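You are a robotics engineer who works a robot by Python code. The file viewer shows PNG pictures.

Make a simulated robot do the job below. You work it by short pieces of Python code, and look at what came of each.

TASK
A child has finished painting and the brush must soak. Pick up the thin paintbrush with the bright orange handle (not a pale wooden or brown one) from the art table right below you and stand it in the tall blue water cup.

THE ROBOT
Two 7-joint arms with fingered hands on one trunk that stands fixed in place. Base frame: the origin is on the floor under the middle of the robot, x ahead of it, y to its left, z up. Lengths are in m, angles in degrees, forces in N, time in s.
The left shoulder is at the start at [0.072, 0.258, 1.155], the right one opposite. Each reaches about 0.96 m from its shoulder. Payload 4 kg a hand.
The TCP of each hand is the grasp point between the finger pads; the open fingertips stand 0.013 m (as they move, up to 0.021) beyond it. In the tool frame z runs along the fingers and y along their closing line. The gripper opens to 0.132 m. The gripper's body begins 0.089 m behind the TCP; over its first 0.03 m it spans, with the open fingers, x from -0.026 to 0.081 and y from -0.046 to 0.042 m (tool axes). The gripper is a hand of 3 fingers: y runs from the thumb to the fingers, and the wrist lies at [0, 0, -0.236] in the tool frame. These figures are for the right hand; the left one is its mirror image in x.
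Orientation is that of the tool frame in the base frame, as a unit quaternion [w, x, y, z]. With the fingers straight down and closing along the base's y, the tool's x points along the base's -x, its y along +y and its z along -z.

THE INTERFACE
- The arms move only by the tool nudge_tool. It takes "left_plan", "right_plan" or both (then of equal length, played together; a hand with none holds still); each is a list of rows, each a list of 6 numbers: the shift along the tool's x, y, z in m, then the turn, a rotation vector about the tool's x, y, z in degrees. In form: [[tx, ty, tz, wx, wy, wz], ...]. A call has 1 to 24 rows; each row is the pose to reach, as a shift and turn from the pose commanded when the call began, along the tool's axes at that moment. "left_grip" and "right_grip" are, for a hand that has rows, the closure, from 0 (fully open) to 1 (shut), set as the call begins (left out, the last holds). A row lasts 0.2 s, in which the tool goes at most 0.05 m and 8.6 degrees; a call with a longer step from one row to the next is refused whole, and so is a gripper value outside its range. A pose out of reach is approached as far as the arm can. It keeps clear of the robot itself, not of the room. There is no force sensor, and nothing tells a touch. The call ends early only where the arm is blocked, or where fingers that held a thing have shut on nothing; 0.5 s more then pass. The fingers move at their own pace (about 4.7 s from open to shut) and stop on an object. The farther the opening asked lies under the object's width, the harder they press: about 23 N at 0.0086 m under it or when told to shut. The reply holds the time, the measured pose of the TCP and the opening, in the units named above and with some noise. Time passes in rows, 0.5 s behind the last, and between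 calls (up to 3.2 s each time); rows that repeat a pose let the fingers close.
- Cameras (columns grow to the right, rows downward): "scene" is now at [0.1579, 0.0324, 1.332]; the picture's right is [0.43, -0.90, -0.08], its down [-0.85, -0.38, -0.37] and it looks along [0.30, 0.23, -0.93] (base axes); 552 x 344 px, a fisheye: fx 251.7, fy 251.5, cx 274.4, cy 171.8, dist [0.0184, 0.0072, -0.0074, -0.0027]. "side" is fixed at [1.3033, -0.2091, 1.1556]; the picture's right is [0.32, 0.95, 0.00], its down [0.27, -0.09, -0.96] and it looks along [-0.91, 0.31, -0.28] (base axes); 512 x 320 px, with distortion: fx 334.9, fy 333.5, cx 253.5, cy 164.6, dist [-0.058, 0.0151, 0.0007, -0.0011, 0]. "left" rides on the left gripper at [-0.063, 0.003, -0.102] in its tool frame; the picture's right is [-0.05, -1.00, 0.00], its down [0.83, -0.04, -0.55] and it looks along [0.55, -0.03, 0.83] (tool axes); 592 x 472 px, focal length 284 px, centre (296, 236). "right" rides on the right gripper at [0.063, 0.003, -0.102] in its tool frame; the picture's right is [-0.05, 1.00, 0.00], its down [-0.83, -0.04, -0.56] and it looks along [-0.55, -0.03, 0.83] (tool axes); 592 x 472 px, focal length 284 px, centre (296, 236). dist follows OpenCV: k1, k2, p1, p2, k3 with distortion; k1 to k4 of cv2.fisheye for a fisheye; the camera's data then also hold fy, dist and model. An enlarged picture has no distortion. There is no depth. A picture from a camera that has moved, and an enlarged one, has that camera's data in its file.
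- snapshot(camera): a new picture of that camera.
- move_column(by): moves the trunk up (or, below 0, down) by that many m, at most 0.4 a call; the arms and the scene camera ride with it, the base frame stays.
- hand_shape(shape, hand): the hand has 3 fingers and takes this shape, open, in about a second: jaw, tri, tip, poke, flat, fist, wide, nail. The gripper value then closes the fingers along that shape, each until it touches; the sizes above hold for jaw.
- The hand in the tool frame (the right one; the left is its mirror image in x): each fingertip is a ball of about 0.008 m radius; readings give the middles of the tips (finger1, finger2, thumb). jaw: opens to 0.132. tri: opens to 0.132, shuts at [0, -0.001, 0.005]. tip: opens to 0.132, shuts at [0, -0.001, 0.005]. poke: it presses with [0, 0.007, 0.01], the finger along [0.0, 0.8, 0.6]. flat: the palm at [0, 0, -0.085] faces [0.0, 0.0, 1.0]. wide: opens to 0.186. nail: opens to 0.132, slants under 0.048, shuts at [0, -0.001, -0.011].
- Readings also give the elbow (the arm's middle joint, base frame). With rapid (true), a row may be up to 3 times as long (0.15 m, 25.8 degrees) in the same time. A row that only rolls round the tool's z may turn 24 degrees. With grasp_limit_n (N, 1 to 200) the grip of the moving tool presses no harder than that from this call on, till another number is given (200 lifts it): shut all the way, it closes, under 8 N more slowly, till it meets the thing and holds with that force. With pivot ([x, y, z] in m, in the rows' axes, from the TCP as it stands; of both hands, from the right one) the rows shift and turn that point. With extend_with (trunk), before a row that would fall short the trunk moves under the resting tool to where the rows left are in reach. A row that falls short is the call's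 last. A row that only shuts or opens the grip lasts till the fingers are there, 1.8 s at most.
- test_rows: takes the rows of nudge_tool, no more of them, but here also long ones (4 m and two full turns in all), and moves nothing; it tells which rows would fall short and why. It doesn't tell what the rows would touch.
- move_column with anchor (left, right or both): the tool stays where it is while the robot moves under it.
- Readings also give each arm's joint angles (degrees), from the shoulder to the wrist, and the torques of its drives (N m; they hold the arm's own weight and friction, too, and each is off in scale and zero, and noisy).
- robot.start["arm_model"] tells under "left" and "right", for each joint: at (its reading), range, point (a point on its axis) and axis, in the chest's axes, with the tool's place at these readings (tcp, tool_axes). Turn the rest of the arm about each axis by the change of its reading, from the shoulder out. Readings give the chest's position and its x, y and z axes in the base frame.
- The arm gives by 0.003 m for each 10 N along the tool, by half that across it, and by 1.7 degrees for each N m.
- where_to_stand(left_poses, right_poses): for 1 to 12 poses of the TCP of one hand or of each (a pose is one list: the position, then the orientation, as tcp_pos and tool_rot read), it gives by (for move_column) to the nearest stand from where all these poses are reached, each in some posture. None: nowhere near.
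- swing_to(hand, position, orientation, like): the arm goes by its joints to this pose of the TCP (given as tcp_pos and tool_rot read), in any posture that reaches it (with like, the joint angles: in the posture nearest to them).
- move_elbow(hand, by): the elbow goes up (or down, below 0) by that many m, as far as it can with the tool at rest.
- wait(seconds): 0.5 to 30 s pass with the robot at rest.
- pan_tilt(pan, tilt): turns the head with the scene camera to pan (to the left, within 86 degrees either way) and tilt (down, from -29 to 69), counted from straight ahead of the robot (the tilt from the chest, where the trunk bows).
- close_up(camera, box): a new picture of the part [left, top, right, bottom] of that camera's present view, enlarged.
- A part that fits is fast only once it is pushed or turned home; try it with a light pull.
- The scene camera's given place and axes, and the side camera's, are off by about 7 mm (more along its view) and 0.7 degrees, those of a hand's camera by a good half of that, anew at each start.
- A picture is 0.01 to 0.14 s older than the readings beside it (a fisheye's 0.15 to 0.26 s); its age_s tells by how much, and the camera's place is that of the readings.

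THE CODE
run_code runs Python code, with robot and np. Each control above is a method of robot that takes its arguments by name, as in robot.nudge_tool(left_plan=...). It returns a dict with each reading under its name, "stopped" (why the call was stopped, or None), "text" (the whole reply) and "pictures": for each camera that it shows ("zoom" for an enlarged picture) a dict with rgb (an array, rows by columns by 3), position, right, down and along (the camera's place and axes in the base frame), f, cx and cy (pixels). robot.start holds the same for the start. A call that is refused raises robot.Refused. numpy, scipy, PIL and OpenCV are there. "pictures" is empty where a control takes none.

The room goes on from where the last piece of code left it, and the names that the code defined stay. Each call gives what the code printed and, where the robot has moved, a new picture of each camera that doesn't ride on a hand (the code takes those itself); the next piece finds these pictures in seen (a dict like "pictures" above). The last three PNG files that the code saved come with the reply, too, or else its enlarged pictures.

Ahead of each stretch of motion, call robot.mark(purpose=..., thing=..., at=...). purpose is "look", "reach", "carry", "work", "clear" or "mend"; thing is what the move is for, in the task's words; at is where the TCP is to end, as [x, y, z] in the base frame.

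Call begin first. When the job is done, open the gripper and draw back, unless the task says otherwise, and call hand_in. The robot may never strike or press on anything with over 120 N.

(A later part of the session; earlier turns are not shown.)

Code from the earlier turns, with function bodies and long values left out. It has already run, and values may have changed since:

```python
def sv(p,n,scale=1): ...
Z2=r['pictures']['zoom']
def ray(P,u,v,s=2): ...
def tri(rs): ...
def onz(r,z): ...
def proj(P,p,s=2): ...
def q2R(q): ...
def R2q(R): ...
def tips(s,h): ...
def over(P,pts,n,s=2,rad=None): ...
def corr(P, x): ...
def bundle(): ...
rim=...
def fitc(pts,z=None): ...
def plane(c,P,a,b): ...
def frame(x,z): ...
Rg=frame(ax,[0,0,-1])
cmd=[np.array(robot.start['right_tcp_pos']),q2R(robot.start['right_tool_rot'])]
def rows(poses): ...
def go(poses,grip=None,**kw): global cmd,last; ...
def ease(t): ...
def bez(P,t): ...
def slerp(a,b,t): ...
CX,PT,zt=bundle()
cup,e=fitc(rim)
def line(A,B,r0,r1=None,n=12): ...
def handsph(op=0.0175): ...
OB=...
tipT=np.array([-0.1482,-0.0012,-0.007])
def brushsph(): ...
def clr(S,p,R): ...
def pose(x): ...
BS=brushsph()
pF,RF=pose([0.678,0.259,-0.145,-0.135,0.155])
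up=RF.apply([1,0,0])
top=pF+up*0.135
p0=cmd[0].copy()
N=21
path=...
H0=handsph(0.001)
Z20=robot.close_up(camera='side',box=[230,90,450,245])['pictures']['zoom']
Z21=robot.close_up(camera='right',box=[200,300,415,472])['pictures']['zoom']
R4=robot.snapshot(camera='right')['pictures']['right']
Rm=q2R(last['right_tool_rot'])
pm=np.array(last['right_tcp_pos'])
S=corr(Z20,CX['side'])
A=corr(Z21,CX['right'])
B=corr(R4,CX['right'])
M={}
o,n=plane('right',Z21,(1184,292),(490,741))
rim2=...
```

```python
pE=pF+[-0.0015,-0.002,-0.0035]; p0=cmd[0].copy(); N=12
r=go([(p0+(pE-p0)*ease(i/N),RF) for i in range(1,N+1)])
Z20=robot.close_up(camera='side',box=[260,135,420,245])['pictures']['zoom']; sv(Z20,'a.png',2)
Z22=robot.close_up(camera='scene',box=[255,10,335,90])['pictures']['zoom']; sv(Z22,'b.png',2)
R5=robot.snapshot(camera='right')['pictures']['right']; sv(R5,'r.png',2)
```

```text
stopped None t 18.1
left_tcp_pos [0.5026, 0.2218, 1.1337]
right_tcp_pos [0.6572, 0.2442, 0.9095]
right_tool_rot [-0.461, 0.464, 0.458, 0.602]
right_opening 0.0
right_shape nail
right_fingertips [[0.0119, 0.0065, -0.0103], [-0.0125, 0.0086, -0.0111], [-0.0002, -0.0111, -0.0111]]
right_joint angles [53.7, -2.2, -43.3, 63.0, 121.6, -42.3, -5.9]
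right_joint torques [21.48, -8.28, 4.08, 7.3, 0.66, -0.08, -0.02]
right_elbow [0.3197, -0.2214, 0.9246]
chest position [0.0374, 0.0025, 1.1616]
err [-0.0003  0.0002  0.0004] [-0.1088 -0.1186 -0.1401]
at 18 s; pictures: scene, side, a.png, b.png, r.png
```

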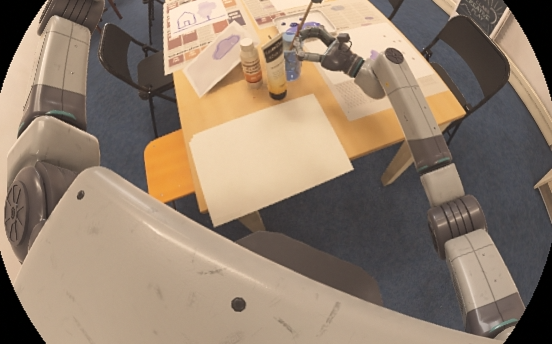

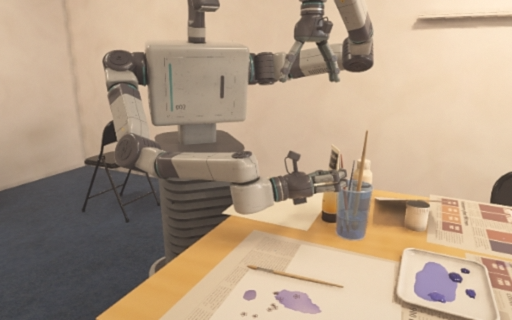

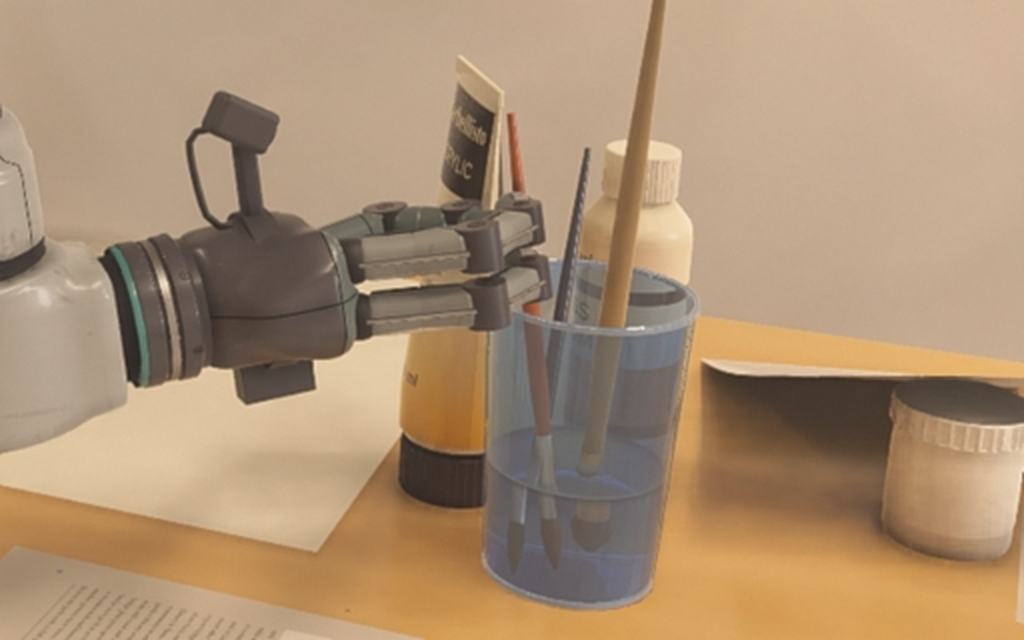

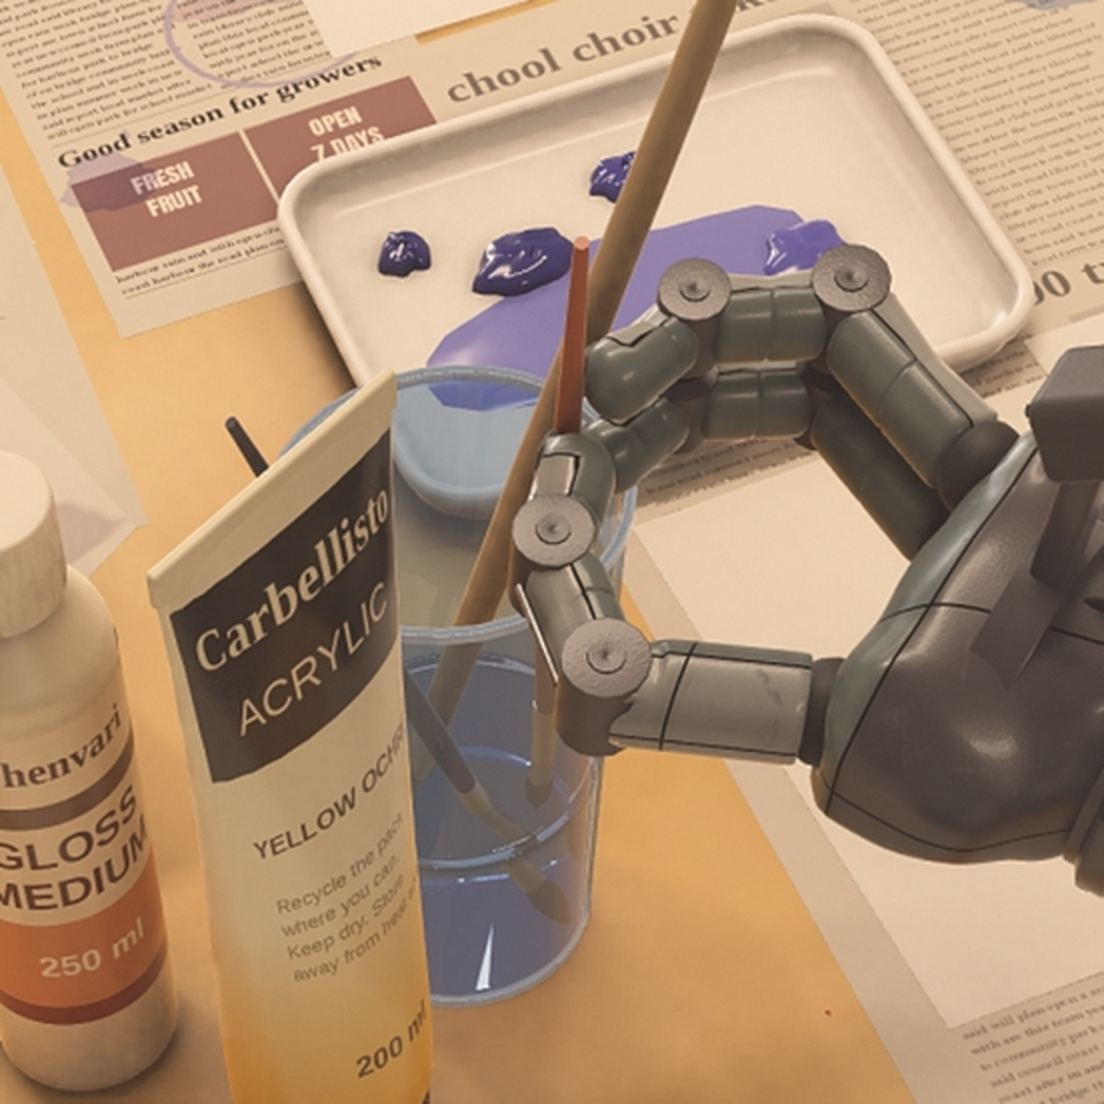

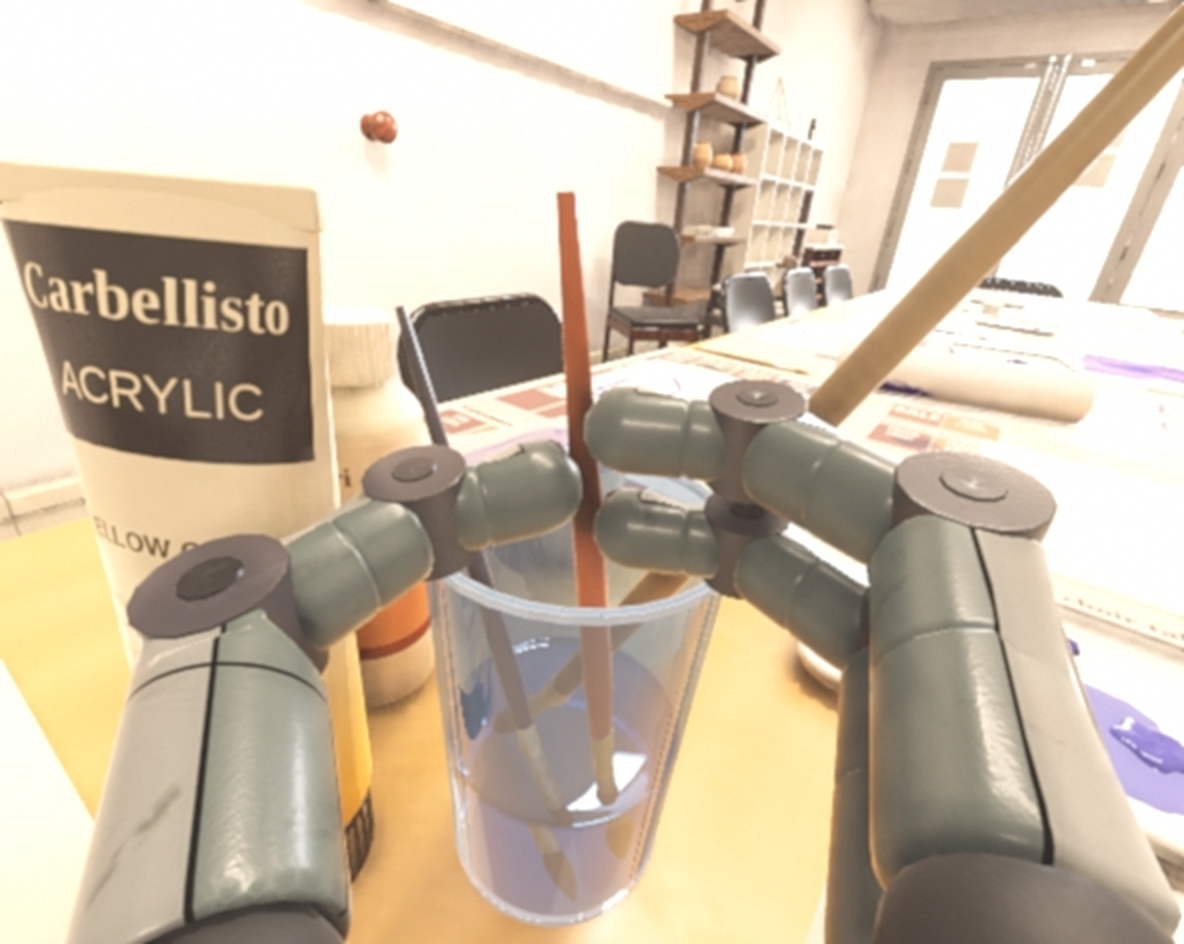

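```python
print(clr(handsph(0.022),*cmd))
pOut=np.array([0.625,0.07,1.0])
robot.mark(purpose='clear',thing='thin paintbrush with the bright orange handle',at=[float(a) for a in pOut])
r=go([(cmd[0].copy(),RF)],grip=0.83)
Z20=robot.close_up(camera='side',box=[260,135,420,245])['pictures']['zoom']; sv(Z20,'a.png',2)
Z22=robot.close_up(camera='scene',box=[255,10,335,90])['pictures']['zoom']; sv(Z22,'b.png',2)
R5=robot.snapshot(camera='right')['pictures']['right']; sv(R5,'r.png',2)
```

```text
{'tube': 0.017152781273878478, 'long': 0.01696783367373343, 'dark': 0.04077083948784628, 'cup': 0.006066905917517126}
stopped None t 19.7
left_tcp_pos [0.5027, 0.2219, 1.1336]
right_tcp_pos [0.6573, 0.2441, 0.9096]
right_tool_rot [-0.461, 0.464, 0.458, 0.602]
right_opening 0.0225
right_shape nail
right_fingertips [[0.012, 0.0188, -0.0113], [-0.0122, 0.019, -0.0092], [0.0002, -0.021, -0.0125]]
right_joint angles [53.7, -2.2, -43.3, 63.0, 121.6, -42.3, -5.8]
right_joint torques [21.88, -8.77, 4.43, 7.57, 0.62, -0.16, -0.07]
right_elbow [0.3201, -0.2245, 0.9225]
chest position [0.0375, 0.0025, 1.1616]
err [-0.0002  0.0001  0.0005] [-0.1088 -0.1186 -0.1401]
at 20 s; pictures: scene, side, a.png, b.png, r.png
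```

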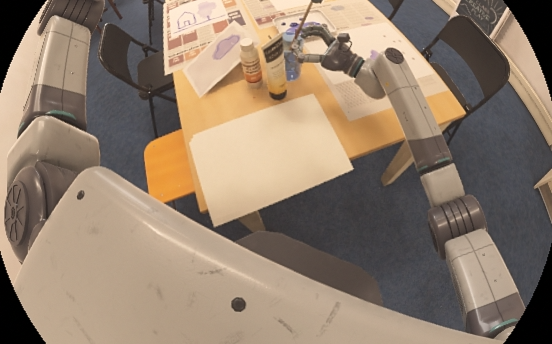

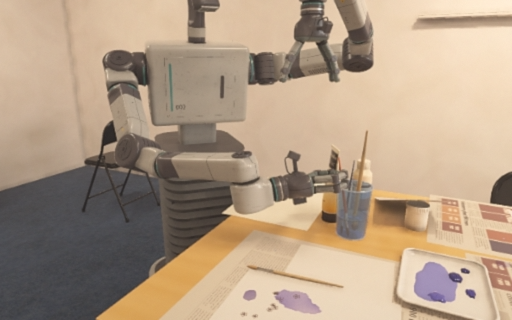

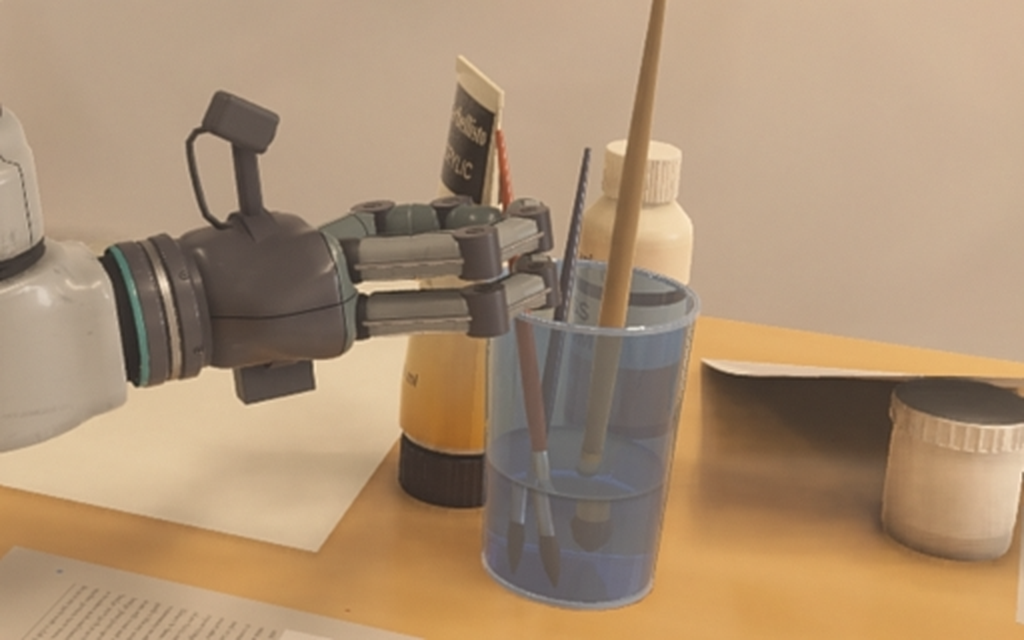

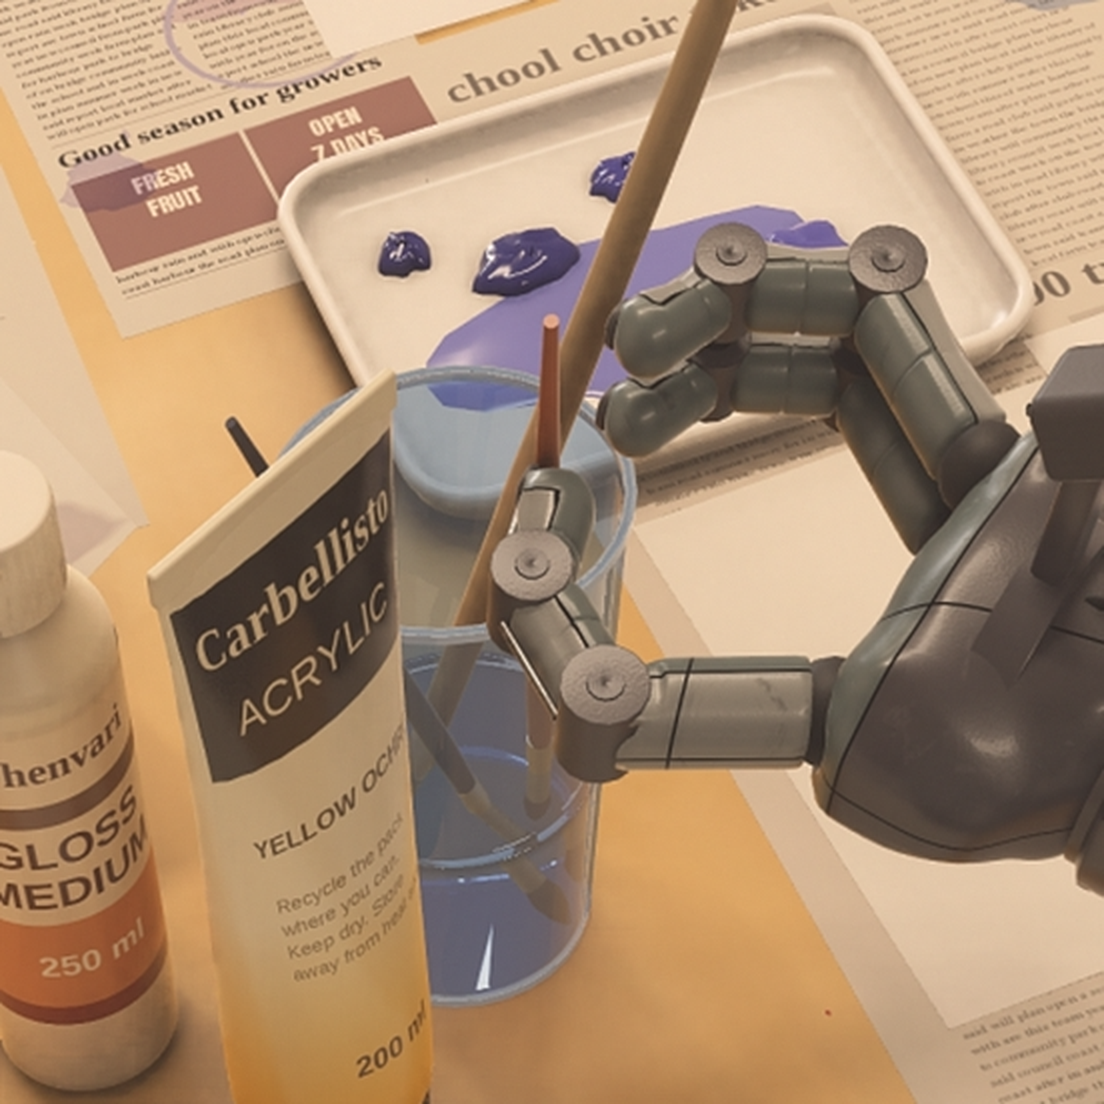

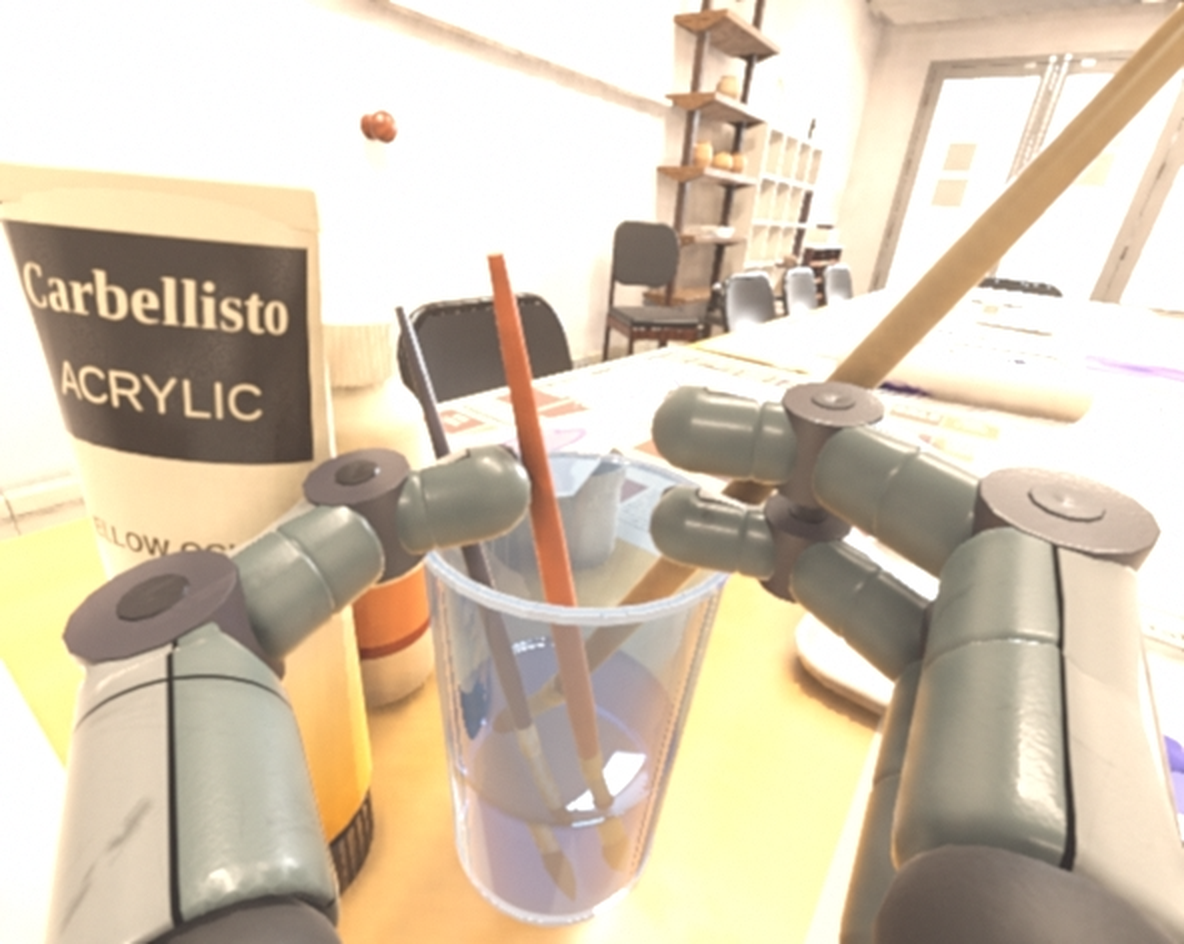

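```python
p0=cmd[0].copy()
r=go([(p0+RF.apply([0.2*d,-min(d*0.3,0.002),-d]),RF) for d in (0.003,0.008,0.016,0.027,0.041,0.058)])
Z20=robot.close_up(camera='side',box=[260,135,420,245])['pictures']['zoom']; sv(Z20,'a.png',2)
R5=robot.snapshot(camera='right')['pictures']['right']; sv(R5,'r.png',2)
```

```text
stopped None t 21.2
left_tcp_pos [0.5026, 0.2214, 1.1338]
right_tcp_pos [0.6449, 0.186, 0.9121]
right_tool_rot [-0.46, 0.466, 0.458, 0.601]
right_opening 0.0228
right_shape nail
right_fingertips [[0.012, 0.0188, -0.0113], [-0.0122, 0.019, -0.0092], [0.0002, -0.021, -0.0125]]
right_joint angles [49.5, 6.9, -43.0, 75.0, 121.5, -42.1, -1.1]
right_joint torques [20.4, -7.07, 5.95, 7.12, 0.67, -0.26, -0.12]
right_elbow [0.307, -0.2781, 0.9051]
chest position [0.0374, 0.0025, 1.1613]
err [-0.0012 -0.      0.0007] [-0.2156 -0.362  -0.0512]
at 21 s; pictures: scene, side, a.png, r.png
```

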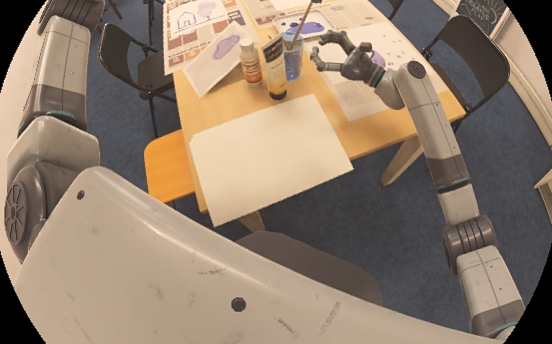

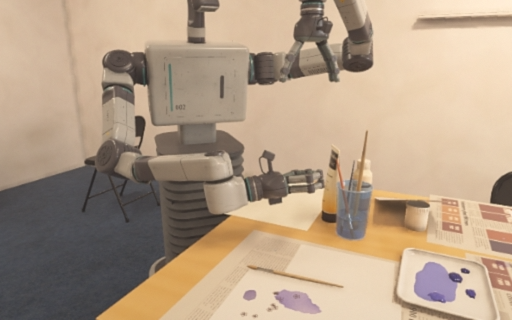

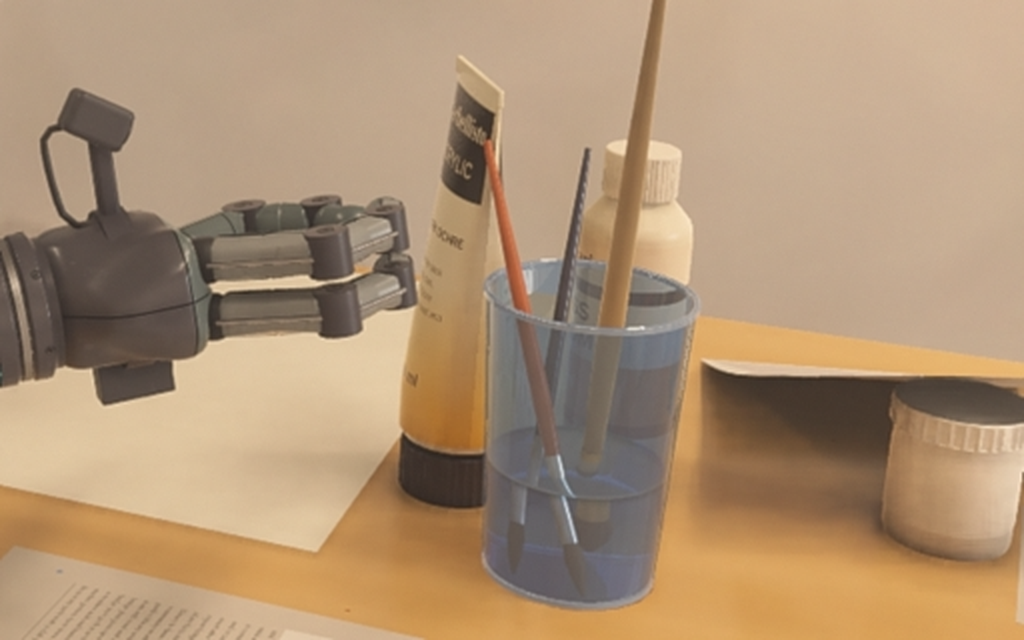

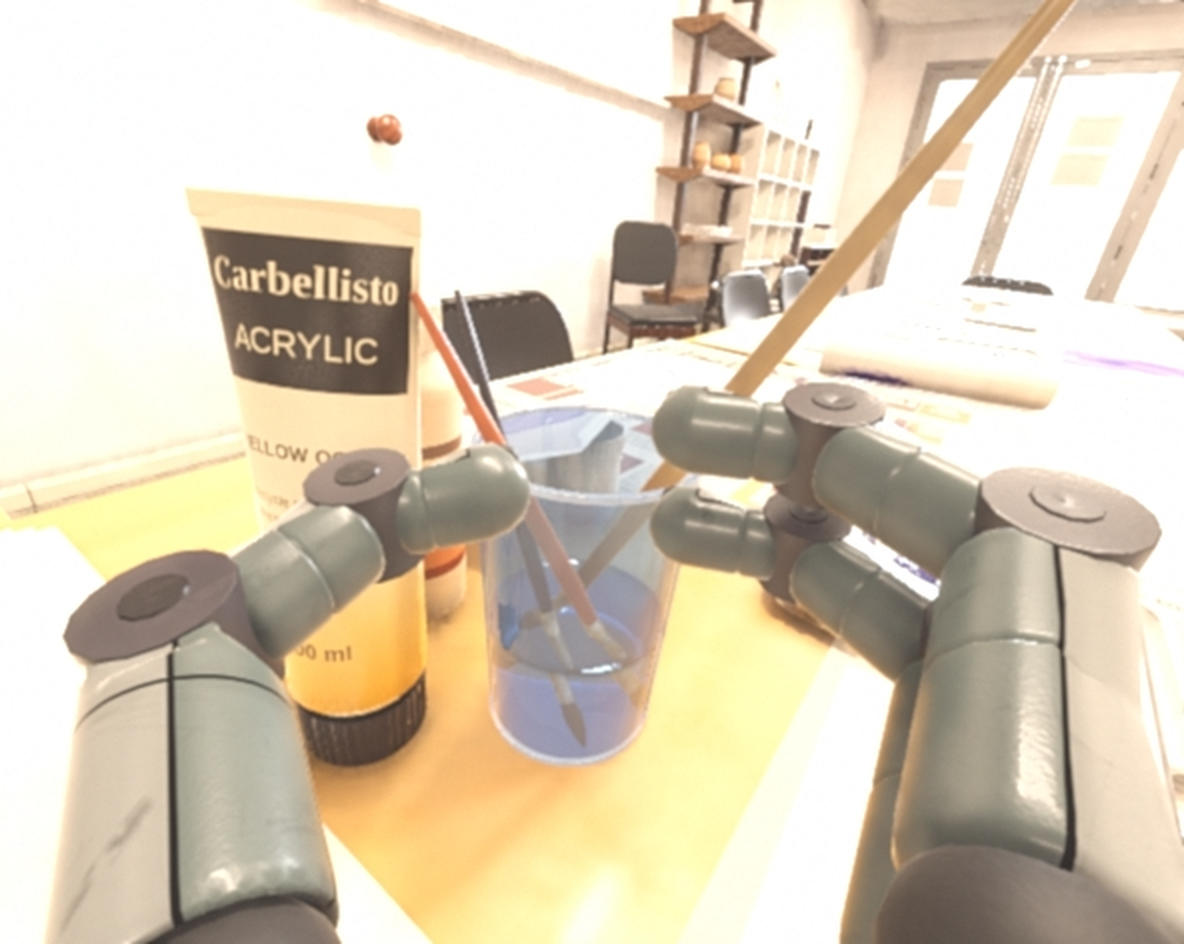

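```python
print(tri([ray(corr(Z20,CX['side']),488,143),ray(corr(R5,CX['right']),414,295)]))
p0=cmd[0].copy(); N=14
r=go([(bez([p0,p0+[-0.01,-0.07,0.02],pOut],ease(i/N)),RF) for i in range(1,N+1)],grip=0.0,grasp_limit_n=200)
Z23=robot.close_up(camera='side',box=[265,120,465,245])['pictures']['zoom']; sv(Z23,'a.png',2)
Z24=robot.close_up(camera='scene',box=[255,15,330,90])['pictures']['zoom']; sv(Z24,'b.png',2)
Z25=robot.close_up(camera='right',box=[200,190,400,370])['pictures']['zoom']; sv(Z25,'r.png',2)
```

```text
(array([0.6015, 0.2548, 0.9324]), [0.001, 0.001])
stopped None t 24.3
left_tcp_pos [0.5027, 0.2213, 1.1337]
right_tcp_pos [0.6252, 0.0681, 1.0028]
right_tool_rot [-0.46, 0.465, 0.458, 0.602]
right_opening 0.1319
right_shape nail
right_fingertips [[0.0126, 0.0744, 0.0047], [-0.0122, 0.0746, 0.0049], [0.0001, -0.0749, 0.0037]]
right_joint angles [49.1, 26.9, -40.3, 98.0, 125.0, -39.9, 13.4]
right_joint torques [19.68, -1.92, 8.48, 5.95, 0.37, -0.04, -0.09]
right_elbow [0.2829, -0.395, 0.9253]
chest position [0.0375, 0.0022, 1.1609]
err [ 0.0002 -0.0019  0.0028] [-0.215  -0.2399 -0.1566]
at 24 s; pictures: scene, side, a.png, b.png, r.png
```

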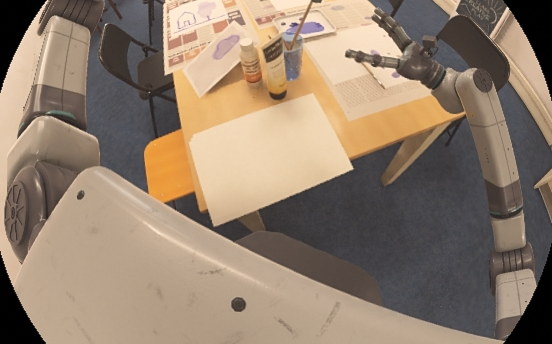

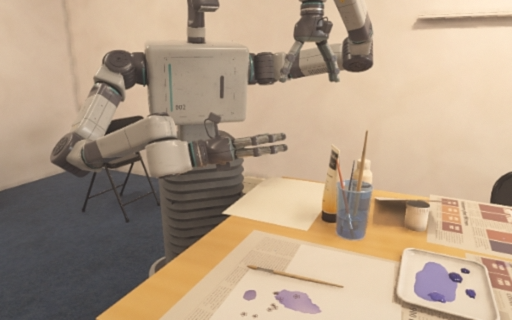

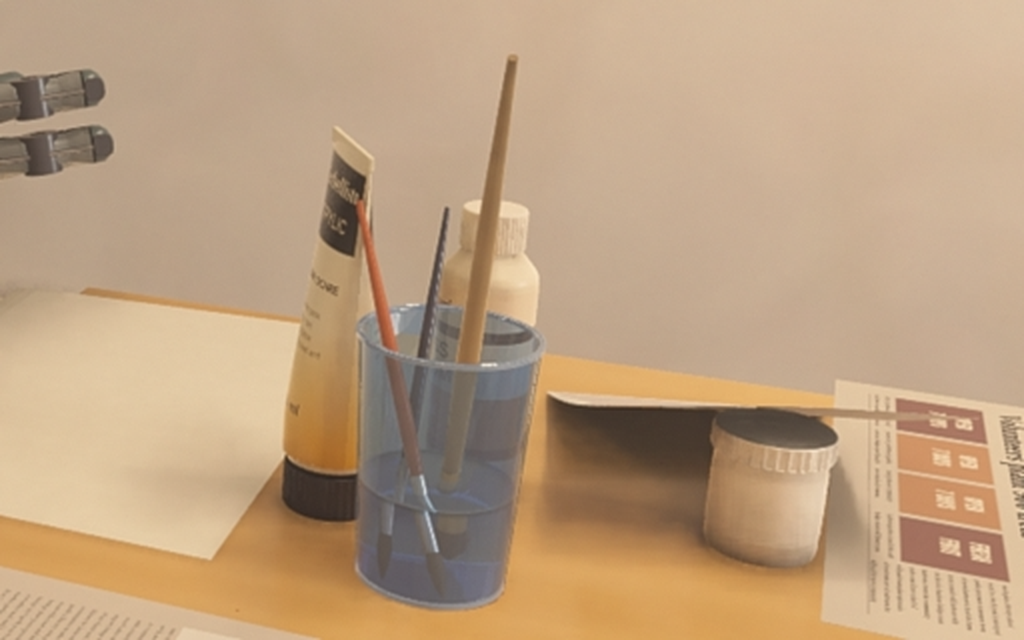

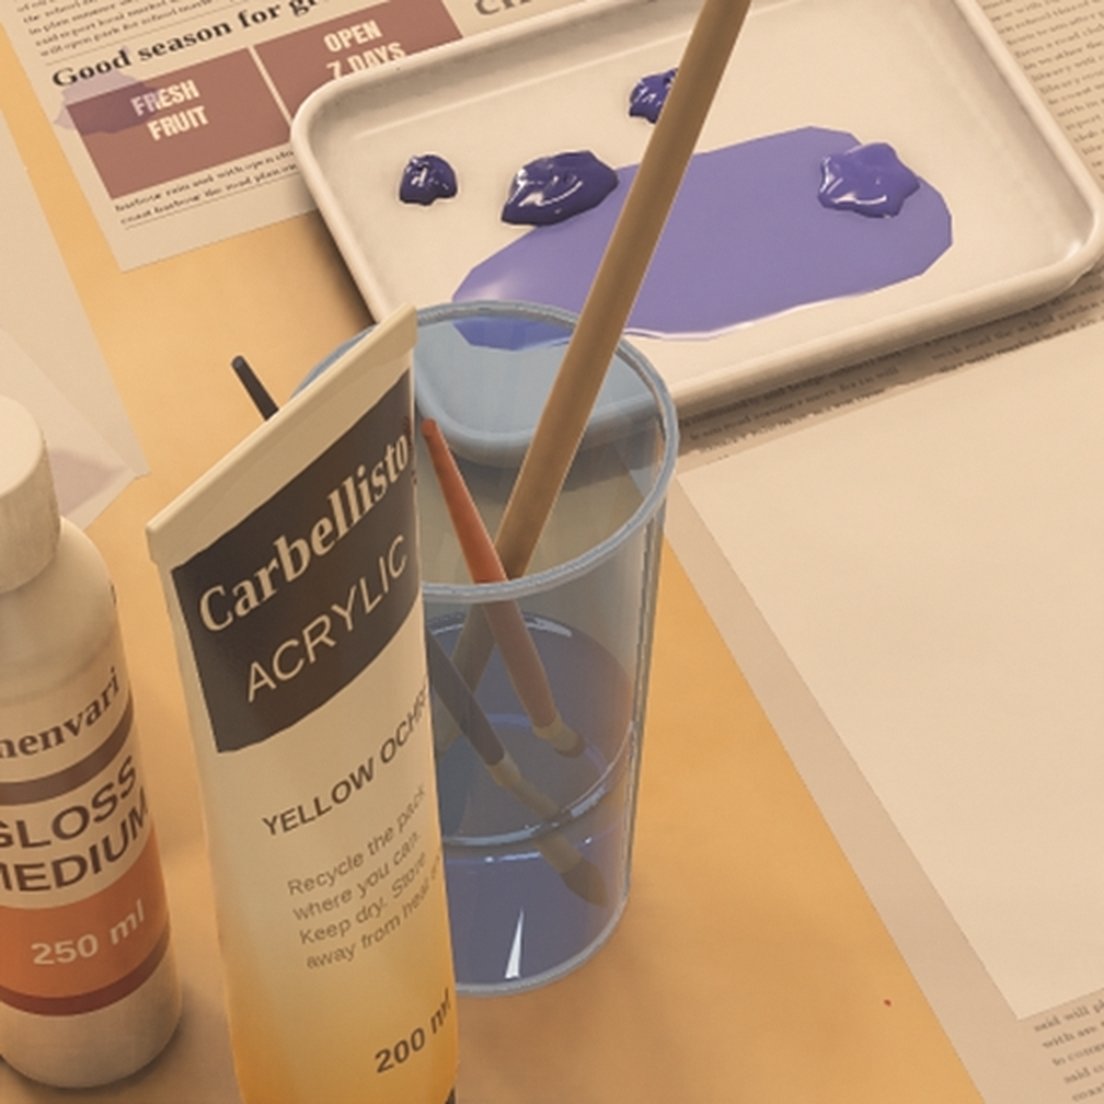

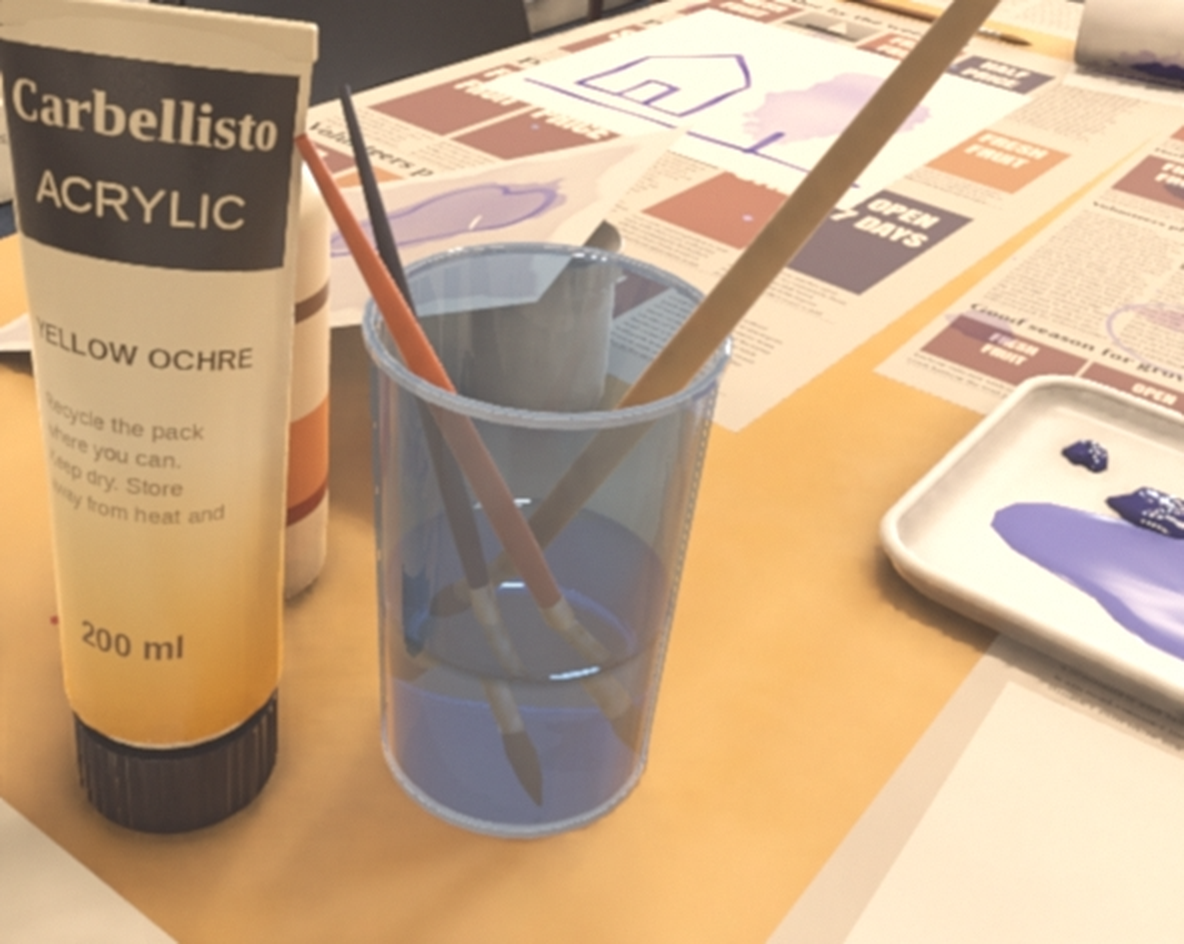

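Request:
hand_in()

```text
Handed in.
```

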